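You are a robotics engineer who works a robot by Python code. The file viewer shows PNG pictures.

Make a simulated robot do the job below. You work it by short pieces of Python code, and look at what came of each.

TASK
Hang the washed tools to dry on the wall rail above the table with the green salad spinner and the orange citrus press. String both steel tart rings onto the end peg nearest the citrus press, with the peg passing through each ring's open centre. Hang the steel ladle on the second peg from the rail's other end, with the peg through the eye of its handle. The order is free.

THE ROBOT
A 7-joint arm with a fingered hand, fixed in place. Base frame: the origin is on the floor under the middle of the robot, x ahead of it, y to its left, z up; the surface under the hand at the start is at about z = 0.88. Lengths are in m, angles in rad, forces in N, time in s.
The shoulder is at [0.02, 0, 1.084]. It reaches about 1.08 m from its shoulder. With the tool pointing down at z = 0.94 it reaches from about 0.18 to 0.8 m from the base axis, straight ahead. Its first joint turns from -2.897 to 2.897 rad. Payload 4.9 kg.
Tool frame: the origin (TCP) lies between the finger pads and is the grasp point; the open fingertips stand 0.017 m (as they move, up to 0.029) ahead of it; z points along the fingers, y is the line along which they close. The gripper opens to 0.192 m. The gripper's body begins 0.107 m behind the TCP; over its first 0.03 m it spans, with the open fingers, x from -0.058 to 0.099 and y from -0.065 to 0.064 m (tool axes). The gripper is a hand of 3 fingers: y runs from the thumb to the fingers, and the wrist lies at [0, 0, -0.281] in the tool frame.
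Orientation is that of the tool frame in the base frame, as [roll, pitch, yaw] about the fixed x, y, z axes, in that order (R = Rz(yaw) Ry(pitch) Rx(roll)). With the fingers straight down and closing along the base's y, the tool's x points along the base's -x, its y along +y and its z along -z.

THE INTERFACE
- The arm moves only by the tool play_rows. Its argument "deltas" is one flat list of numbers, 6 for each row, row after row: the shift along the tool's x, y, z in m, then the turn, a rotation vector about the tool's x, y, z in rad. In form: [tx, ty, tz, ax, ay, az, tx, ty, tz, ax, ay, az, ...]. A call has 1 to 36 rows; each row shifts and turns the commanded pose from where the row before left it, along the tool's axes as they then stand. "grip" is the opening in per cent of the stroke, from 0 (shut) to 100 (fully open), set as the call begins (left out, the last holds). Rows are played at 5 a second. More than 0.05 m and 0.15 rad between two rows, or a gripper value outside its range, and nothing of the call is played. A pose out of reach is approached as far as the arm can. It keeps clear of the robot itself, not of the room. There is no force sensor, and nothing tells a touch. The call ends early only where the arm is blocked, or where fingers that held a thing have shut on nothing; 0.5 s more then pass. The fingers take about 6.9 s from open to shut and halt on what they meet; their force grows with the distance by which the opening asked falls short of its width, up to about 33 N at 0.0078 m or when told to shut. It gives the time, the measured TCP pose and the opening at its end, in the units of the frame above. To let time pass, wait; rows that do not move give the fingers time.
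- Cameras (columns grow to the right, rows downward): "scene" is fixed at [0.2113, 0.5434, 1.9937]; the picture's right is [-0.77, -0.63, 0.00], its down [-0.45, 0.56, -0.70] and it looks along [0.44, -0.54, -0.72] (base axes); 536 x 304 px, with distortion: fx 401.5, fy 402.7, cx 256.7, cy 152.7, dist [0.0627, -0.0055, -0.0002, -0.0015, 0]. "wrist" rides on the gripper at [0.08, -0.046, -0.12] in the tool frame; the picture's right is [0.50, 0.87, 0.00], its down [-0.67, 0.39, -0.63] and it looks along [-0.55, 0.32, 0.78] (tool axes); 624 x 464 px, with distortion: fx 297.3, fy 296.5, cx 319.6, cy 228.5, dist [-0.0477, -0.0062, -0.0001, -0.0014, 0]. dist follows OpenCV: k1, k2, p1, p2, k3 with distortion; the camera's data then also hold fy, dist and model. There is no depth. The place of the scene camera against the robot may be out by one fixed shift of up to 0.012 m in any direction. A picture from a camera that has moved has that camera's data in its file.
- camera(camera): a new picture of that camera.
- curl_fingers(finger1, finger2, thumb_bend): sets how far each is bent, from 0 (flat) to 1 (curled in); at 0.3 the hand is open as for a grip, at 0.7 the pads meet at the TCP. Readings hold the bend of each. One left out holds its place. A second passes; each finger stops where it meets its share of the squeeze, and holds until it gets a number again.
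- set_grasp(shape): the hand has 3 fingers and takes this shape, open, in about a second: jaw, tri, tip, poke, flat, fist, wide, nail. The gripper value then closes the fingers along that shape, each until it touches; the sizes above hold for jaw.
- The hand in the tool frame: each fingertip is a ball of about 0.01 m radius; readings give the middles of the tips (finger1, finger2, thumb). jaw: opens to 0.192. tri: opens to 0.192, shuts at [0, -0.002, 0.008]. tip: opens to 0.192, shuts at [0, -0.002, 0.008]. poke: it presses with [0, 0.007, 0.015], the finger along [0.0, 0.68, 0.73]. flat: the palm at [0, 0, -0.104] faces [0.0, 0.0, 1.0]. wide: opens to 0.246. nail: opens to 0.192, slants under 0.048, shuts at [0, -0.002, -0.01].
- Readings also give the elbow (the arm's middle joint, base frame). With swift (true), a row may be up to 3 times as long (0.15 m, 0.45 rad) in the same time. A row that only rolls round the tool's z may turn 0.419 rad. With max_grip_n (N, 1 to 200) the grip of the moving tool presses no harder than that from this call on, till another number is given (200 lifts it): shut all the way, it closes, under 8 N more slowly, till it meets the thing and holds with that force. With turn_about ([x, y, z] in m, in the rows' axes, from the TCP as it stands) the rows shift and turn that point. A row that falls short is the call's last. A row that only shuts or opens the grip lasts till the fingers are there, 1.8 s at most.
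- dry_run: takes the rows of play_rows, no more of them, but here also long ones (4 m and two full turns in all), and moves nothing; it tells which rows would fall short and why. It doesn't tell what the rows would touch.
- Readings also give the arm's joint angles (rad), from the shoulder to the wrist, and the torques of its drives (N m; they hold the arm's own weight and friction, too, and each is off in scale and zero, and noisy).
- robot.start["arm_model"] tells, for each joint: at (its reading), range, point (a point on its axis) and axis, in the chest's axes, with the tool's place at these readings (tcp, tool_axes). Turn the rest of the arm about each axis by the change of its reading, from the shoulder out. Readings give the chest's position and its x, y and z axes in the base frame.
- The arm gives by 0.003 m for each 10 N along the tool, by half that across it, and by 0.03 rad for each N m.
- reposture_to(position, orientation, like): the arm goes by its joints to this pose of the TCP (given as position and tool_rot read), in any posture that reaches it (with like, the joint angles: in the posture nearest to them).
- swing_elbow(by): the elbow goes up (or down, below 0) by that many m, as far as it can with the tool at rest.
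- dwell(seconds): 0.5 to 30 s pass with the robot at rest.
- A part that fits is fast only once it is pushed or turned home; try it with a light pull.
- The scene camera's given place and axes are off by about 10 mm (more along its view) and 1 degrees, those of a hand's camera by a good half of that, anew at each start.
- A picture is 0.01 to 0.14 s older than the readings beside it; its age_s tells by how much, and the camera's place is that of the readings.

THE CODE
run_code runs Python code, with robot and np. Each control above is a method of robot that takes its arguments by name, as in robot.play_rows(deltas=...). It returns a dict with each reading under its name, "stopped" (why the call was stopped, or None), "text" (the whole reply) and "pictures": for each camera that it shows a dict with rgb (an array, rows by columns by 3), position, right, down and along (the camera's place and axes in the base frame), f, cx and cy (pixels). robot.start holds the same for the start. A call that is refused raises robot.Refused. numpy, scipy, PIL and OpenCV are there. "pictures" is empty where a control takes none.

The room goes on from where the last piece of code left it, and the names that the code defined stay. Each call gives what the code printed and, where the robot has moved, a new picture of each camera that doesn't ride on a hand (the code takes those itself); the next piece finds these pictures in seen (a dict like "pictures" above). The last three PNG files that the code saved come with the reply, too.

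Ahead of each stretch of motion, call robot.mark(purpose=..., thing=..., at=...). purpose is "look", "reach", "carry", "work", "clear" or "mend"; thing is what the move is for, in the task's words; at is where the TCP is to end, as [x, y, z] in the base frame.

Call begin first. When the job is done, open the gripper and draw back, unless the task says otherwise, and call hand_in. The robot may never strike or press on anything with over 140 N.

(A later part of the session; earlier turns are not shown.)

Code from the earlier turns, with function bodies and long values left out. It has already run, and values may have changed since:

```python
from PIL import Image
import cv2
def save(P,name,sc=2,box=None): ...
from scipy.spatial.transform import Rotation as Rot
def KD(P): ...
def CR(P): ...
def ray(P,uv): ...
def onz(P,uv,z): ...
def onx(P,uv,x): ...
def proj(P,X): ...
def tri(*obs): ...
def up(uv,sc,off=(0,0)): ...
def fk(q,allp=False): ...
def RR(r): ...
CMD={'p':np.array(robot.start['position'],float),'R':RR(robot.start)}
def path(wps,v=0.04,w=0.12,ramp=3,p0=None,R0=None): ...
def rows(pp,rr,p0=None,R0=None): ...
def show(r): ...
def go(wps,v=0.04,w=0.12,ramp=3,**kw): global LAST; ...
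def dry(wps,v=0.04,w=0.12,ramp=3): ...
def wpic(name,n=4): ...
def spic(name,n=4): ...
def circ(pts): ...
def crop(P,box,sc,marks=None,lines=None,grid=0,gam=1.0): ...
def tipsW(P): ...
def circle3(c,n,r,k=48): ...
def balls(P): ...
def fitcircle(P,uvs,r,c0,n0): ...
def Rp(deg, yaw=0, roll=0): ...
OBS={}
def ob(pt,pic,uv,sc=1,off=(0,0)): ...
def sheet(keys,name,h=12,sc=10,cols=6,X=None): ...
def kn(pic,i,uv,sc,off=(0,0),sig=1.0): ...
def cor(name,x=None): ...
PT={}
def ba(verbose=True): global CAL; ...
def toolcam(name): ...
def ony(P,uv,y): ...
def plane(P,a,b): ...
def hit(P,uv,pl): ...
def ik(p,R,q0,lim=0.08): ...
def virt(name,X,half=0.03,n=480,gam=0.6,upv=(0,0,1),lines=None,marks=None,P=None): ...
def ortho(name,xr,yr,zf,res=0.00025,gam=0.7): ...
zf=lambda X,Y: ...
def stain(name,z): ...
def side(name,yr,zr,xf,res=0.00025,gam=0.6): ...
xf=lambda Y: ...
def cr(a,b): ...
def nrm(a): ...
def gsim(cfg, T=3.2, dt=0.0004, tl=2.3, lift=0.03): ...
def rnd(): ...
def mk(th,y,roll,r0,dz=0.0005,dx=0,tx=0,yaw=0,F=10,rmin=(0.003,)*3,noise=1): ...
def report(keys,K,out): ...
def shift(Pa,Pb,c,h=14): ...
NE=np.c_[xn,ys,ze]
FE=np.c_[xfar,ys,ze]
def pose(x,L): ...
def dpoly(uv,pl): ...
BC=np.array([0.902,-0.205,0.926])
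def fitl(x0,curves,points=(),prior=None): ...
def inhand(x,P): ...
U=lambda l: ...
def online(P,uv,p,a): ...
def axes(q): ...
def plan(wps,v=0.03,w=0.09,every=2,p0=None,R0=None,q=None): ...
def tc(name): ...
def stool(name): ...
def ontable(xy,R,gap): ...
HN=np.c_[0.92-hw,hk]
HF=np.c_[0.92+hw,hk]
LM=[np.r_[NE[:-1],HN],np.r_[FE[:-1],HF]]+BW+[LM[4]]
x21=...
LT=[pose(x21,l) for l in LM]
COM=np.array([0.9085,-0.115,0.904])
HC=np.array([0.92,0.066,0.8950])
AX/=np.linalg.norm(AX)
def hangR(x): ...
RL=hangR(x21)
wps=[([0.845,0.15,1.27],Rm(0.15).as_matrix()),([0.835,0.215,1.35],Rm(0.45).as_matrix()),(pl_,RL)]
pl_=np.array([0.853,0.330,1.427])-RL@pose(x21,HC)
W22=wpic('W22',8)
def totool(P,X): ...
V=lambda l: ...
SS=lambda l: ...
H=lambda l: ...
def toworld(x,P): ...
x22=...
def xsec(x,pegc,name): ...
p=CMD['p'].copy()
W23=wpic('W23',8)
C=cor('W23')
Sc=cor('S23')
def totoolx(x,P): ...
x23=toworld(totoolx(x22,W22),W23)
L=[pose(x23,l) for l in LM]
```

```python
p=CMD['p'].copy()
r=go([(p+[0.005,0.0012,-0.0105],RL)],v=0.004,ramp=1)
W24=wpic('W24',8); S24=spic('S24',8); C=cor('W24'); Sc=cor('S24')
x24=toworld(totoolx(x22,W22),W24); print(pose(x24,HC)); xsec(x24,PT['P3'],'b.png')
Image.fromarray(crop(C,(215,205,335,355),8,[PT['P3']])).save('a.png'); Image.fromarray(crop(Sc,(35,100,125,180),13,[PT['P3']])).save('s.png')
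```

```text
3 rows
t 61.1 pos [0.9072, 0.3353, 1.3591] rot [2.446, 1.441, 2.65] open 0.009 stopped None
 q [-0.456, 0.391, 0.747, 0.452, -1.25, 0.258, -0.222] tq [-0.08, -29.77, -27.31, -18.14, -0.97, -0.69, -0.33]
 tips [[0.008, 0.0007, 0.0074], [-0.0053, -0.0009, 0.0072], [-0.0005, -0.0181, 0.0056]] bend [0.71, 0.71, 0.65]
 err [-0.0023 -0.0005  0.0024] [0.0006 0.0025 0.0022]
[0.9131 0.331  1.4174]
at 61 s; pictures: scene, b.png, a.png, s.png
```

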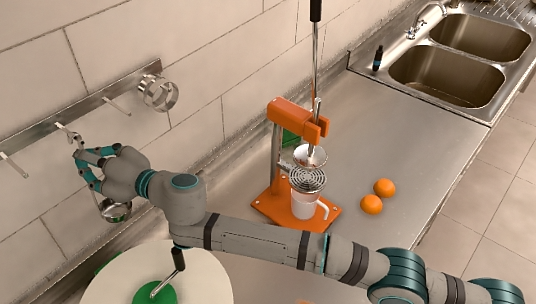

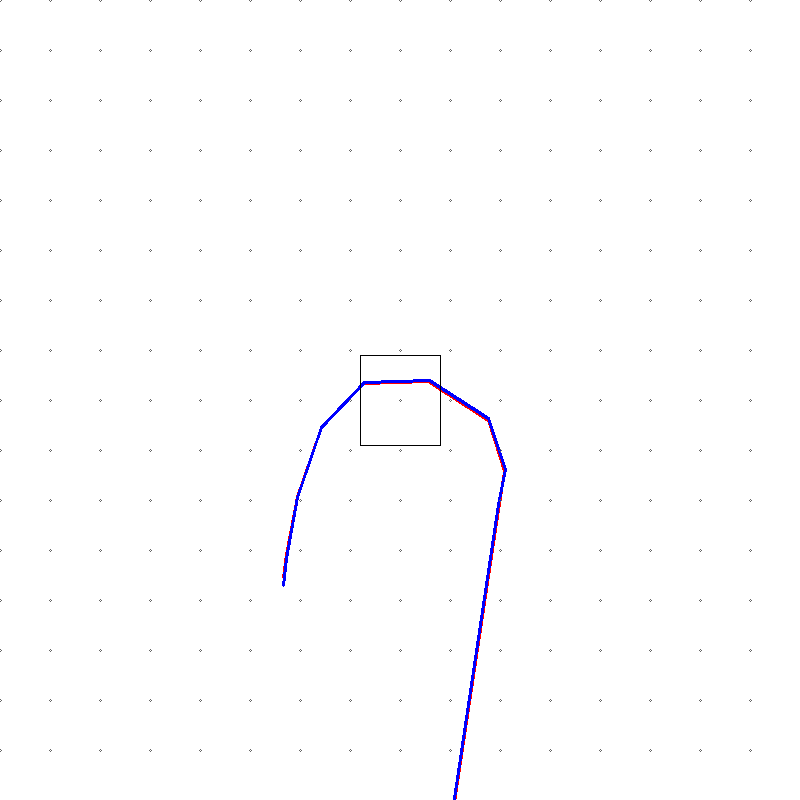

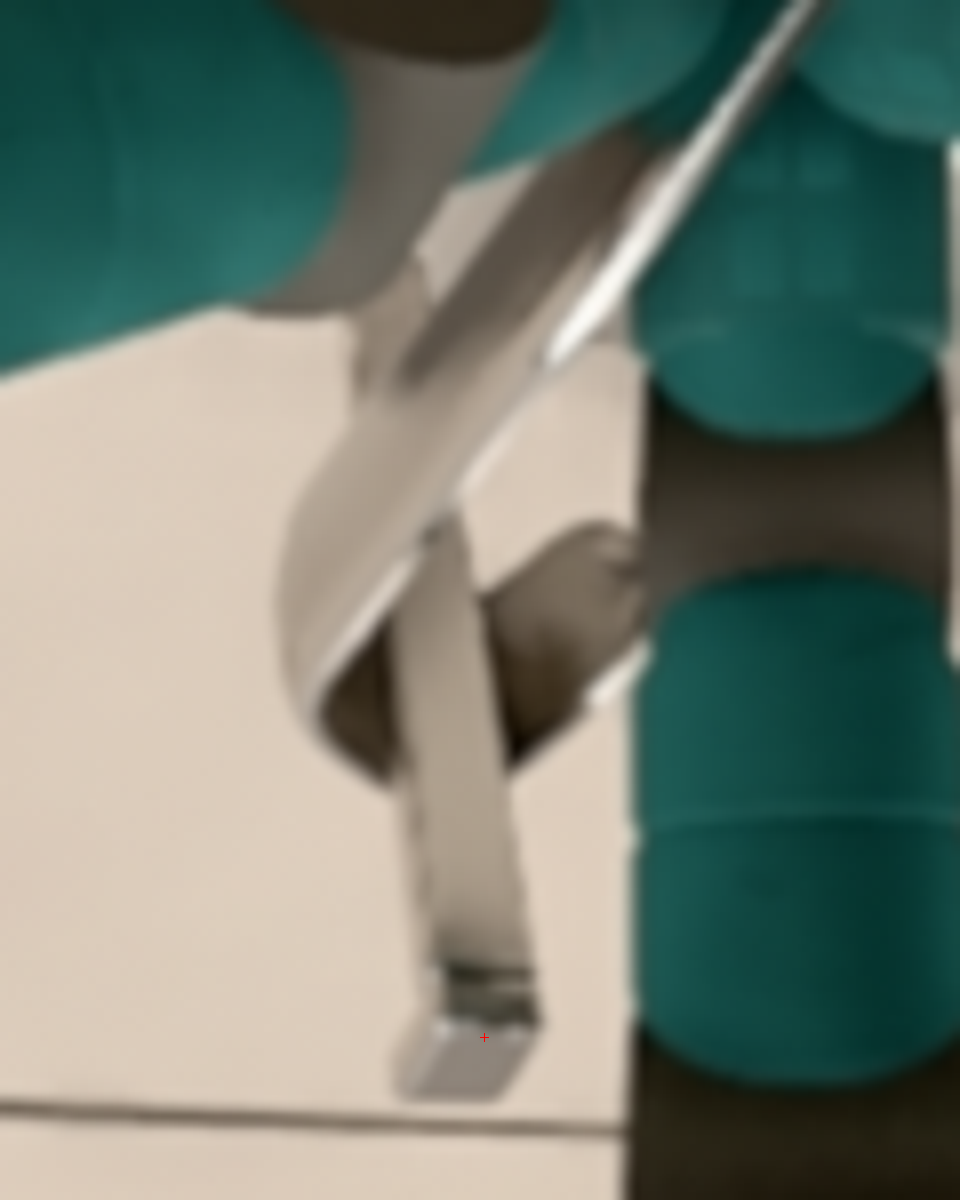

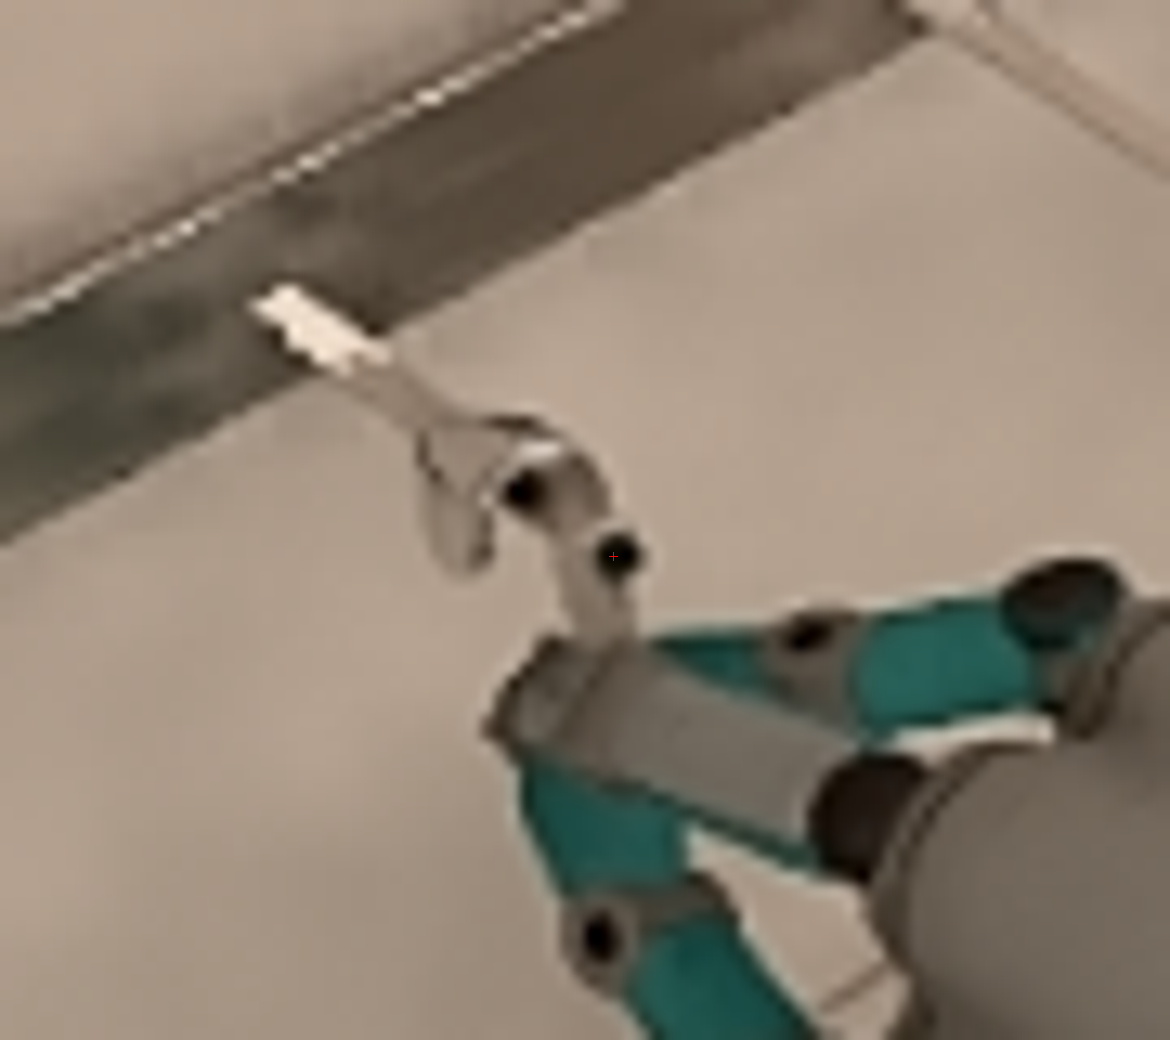

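```python
robot.mark(purpose='clear',thing='steel ladle',at=[0.76,0.33,1.39])
r=robot.play_rows(deltas=[0]*6,grip=20); LAST=r; show(r)
W25=wpic('W25',1); S25=spic('S25',1); C=cor('W25'); Sc=cor('S25')
save(W25,'w.png',2); Image.fromarray(crop(Sc,(35,100,165,240),8)).save('s.png')
```

```text
t 62.5 pos [0.9071, 0.3352, 1.3594] rot [2.45, 1.442, 2.656] open 0.038 stopped None
 q [-0.456, 0.391, 0.745, 0.454, -1.25, 0.258, -0.223] tq [-0.06, -28.5, -25.83, -17.32, -0.93, -0.64, -0.18]
 tips [[0.0252, 0.0145, 0.0078], [-0.0252, 0.0146, 0.0073], [0.0, -0.0293, 0.0083]] bend [0.62, 0.62, 0.62]
 err [-0.0024 -0.0006  0.0027] [-0.0003  0.0019  0.0042]
at 63 s; pictures: scene, w.png, s.png
```

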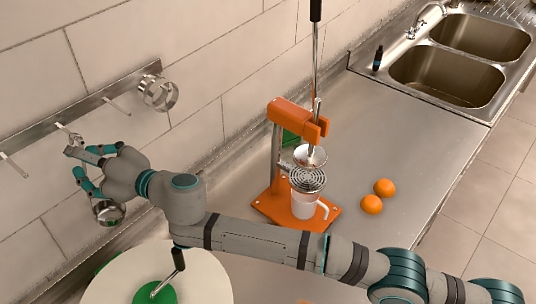

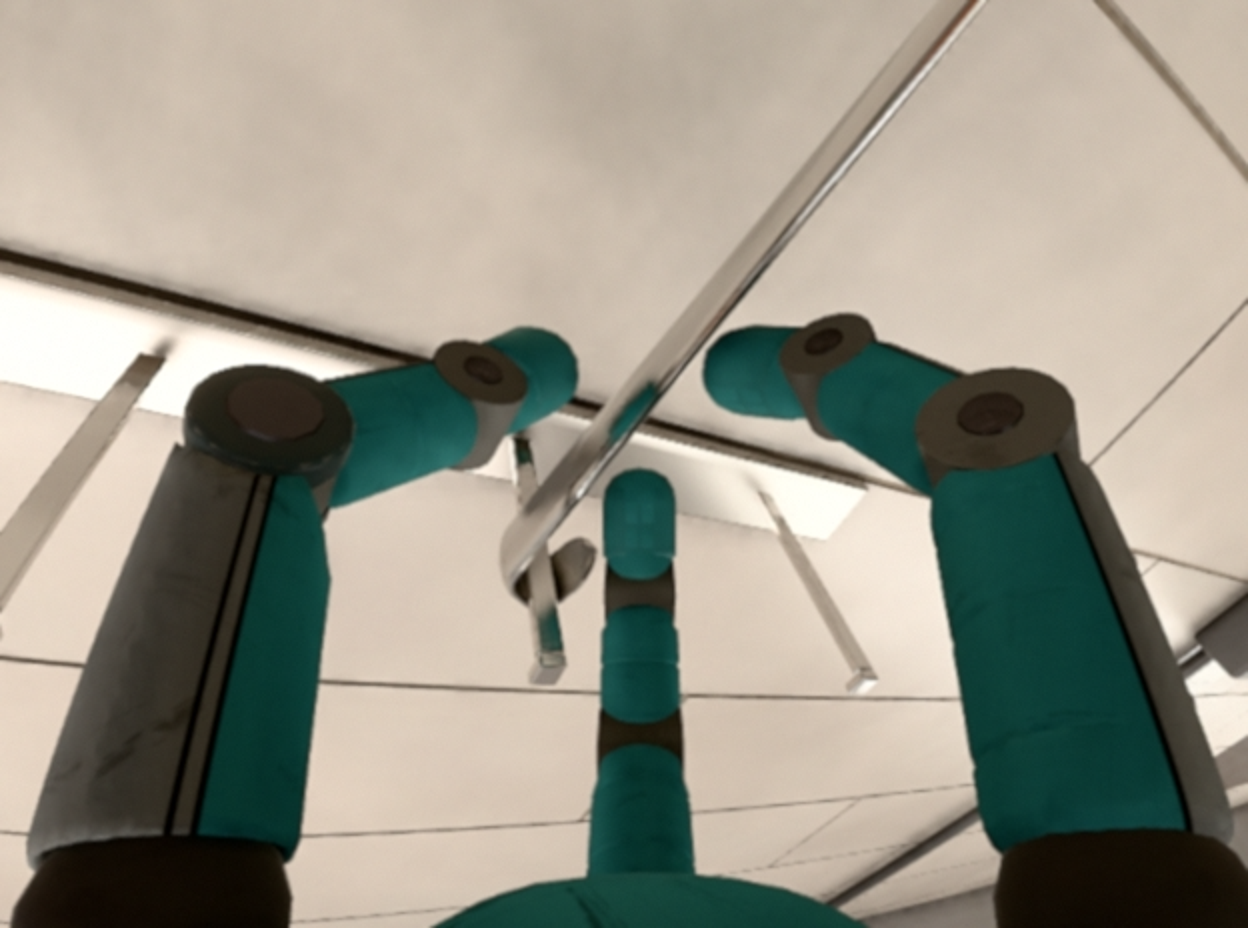

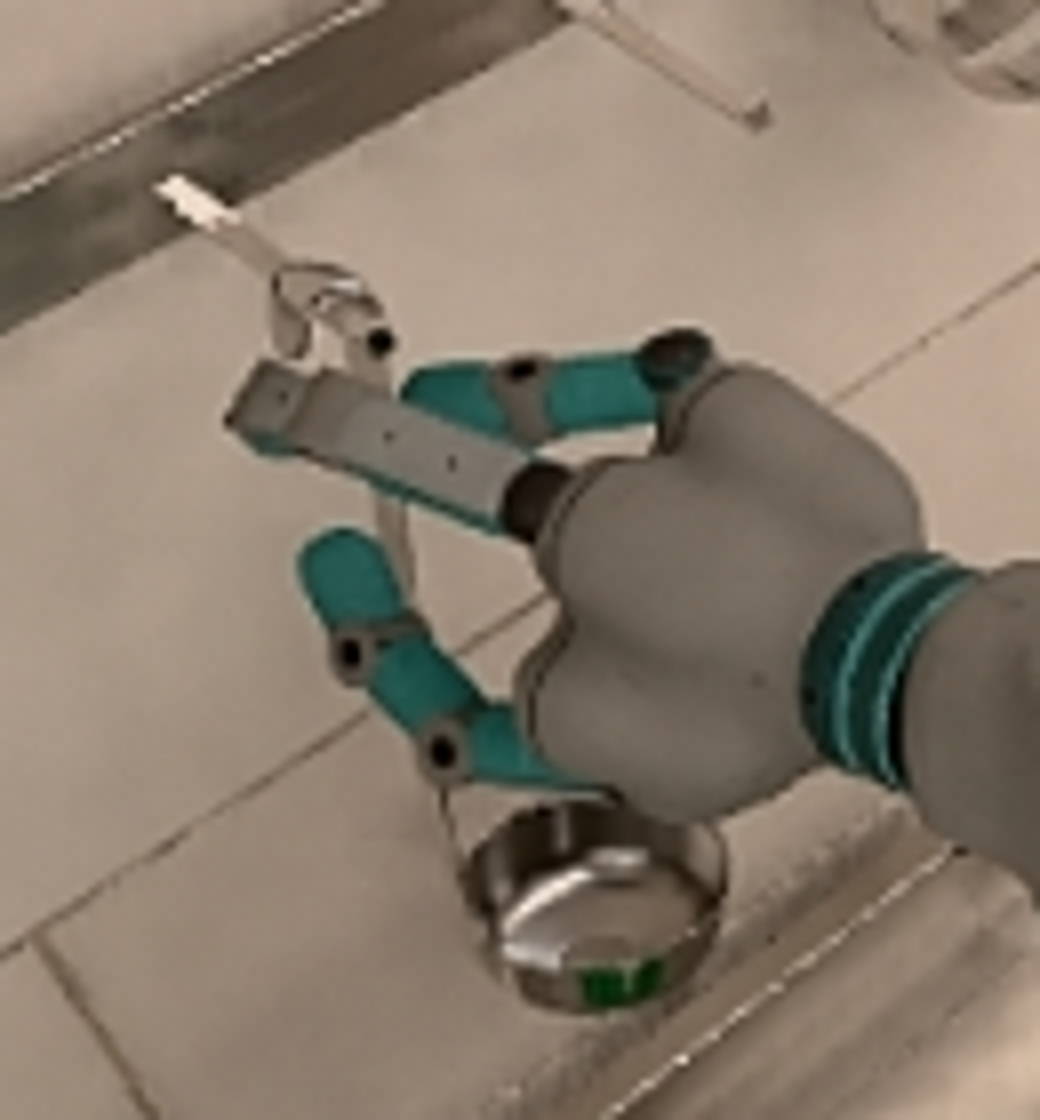

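```python
p=CMD['p'].copy(); wps=[(p+[-0.06,0,0.003],RL),([0.76,0.333,1.40],RL)]
d=dry(wps,v=0.02)
robot.mark(purpose='clear',thing='steel ladle',at=[0.76,0.333,1.40])
r=go(wps,v=0.02,ramp=3,grip=65)
W26=wpic('W26',1); S26=spic('S26',1)
r=robot.dwell(seconds=3); LAST=r
W27=wpic('W27',4); S27=spic('S27',4)
save(W27,'w.png',2); save(S27,'s.png',3)
Image.fromarray(np.clip(np.abs(W27['rgb'].astype(int)-W26['rgb'])*3,0,255).astype(np.uint8)).save('a.png')
```

```text
10 every row is in reach
fingertips at the last pose, as now bent (base frame): [[0.76, 0.35, 1.378], [0.766, 0.347, 1.427], [0.772, 0.306, 1.399]]
10 rows
t 65.2 pos [0.7577, 0.3337, 1.4021] rot [2.447, 1.442, 2.654] open 0.1248 stopped None
 q [-0.565, -0.302, 1.251, 0.632, -1.323, 0.365, -0.145] tq [-0.38, -18.58, -25.32, -17.23, -0.93, -0.35, -0.26]
 tips [[0.0614, 0.0364, 0.0081], [-0.062, 0.0355, 0.0076], [-0.0002, -0.0724, 0.0077]] bend [0.44, 0.44, 0.44]
 err [-0.0023  0.0007  0.0021] [0.     0.0017 0.0052]
at 68 s; pictures: scene, w.png, s.png, a.png
```

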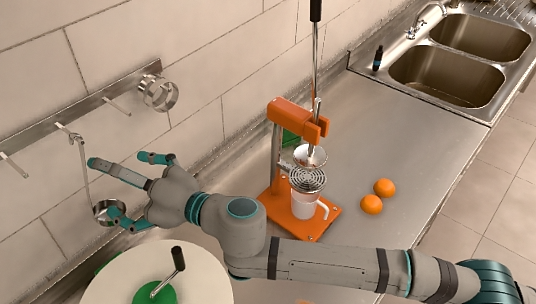

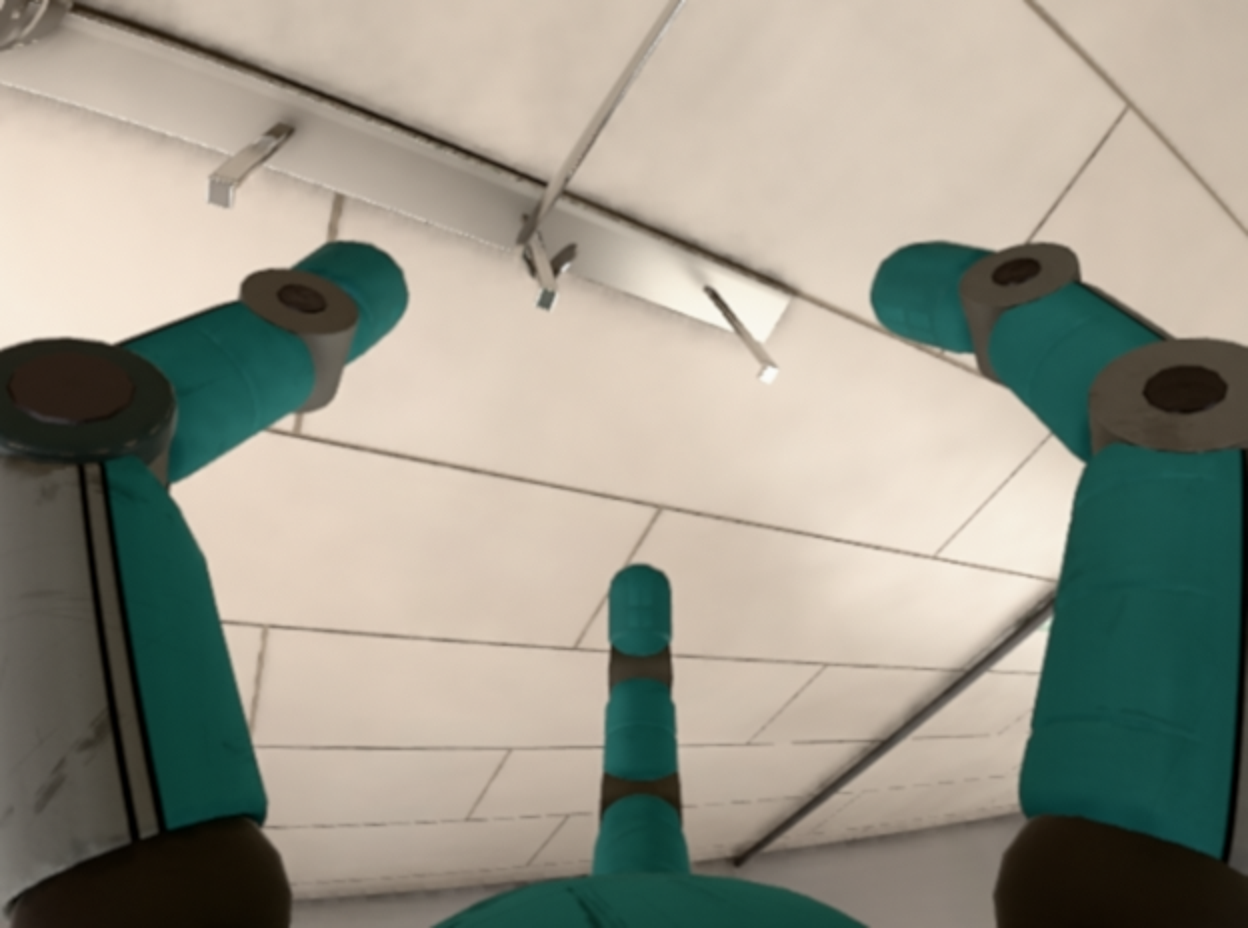

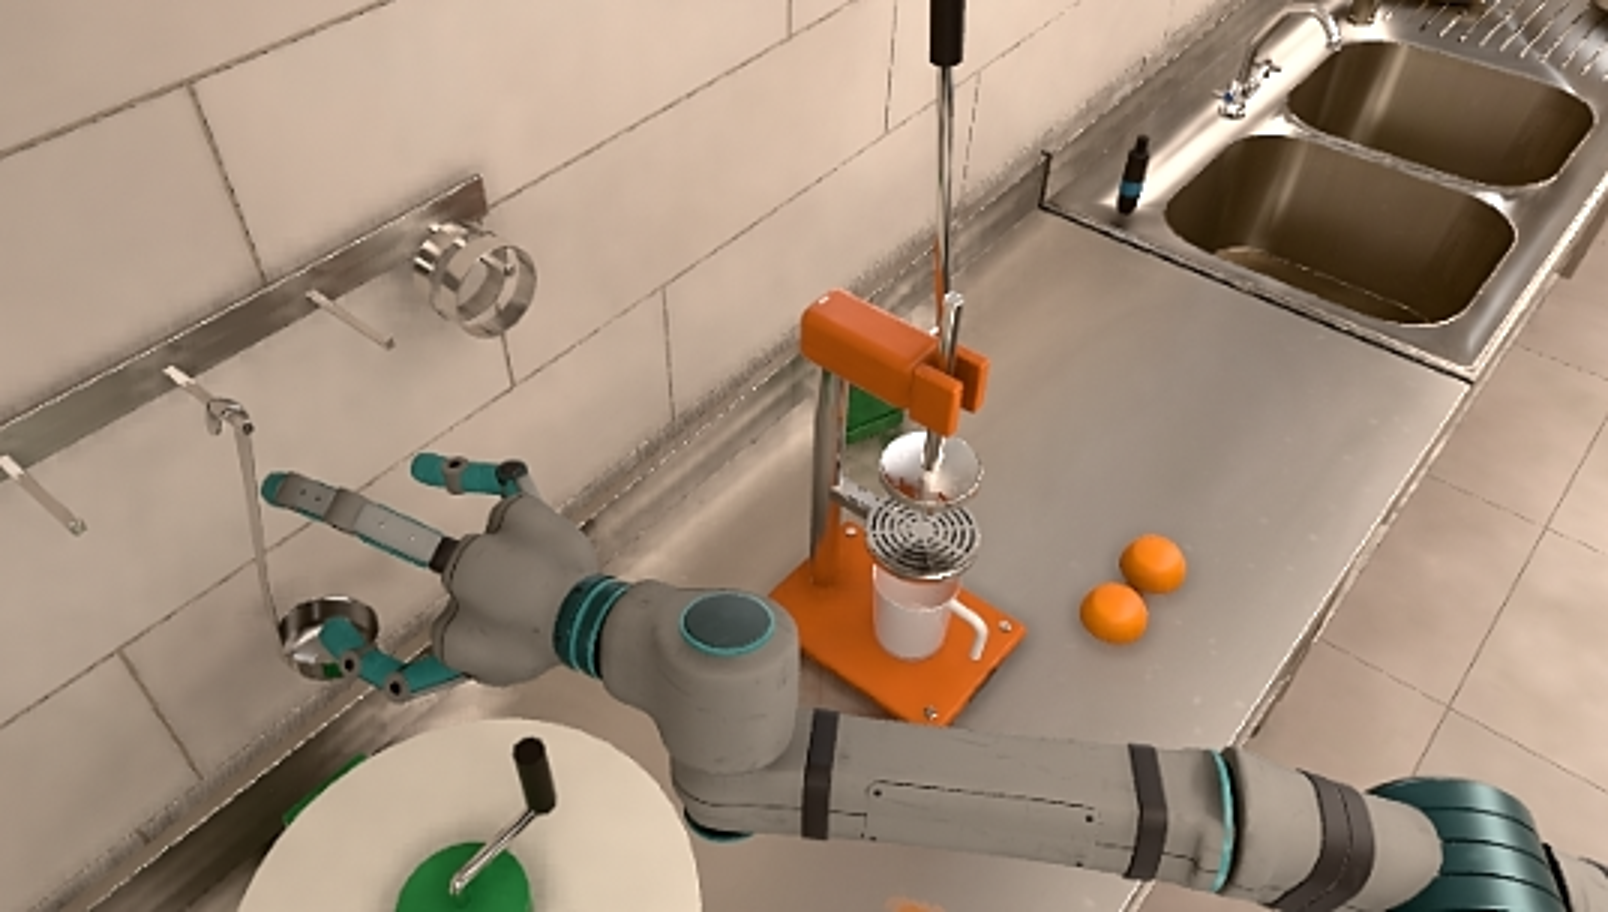

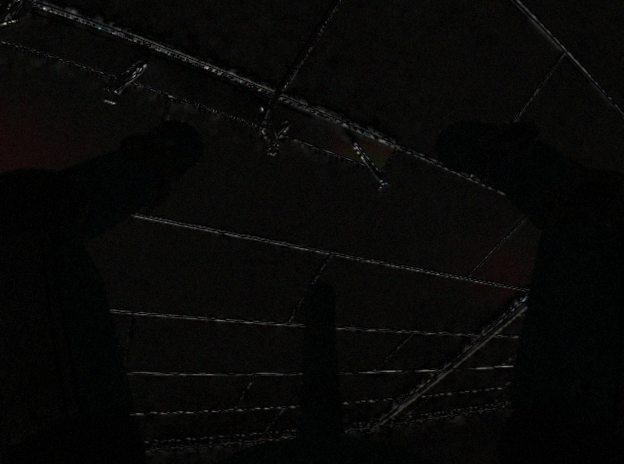

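Request:
hand_in()

```text
Handed in.
```

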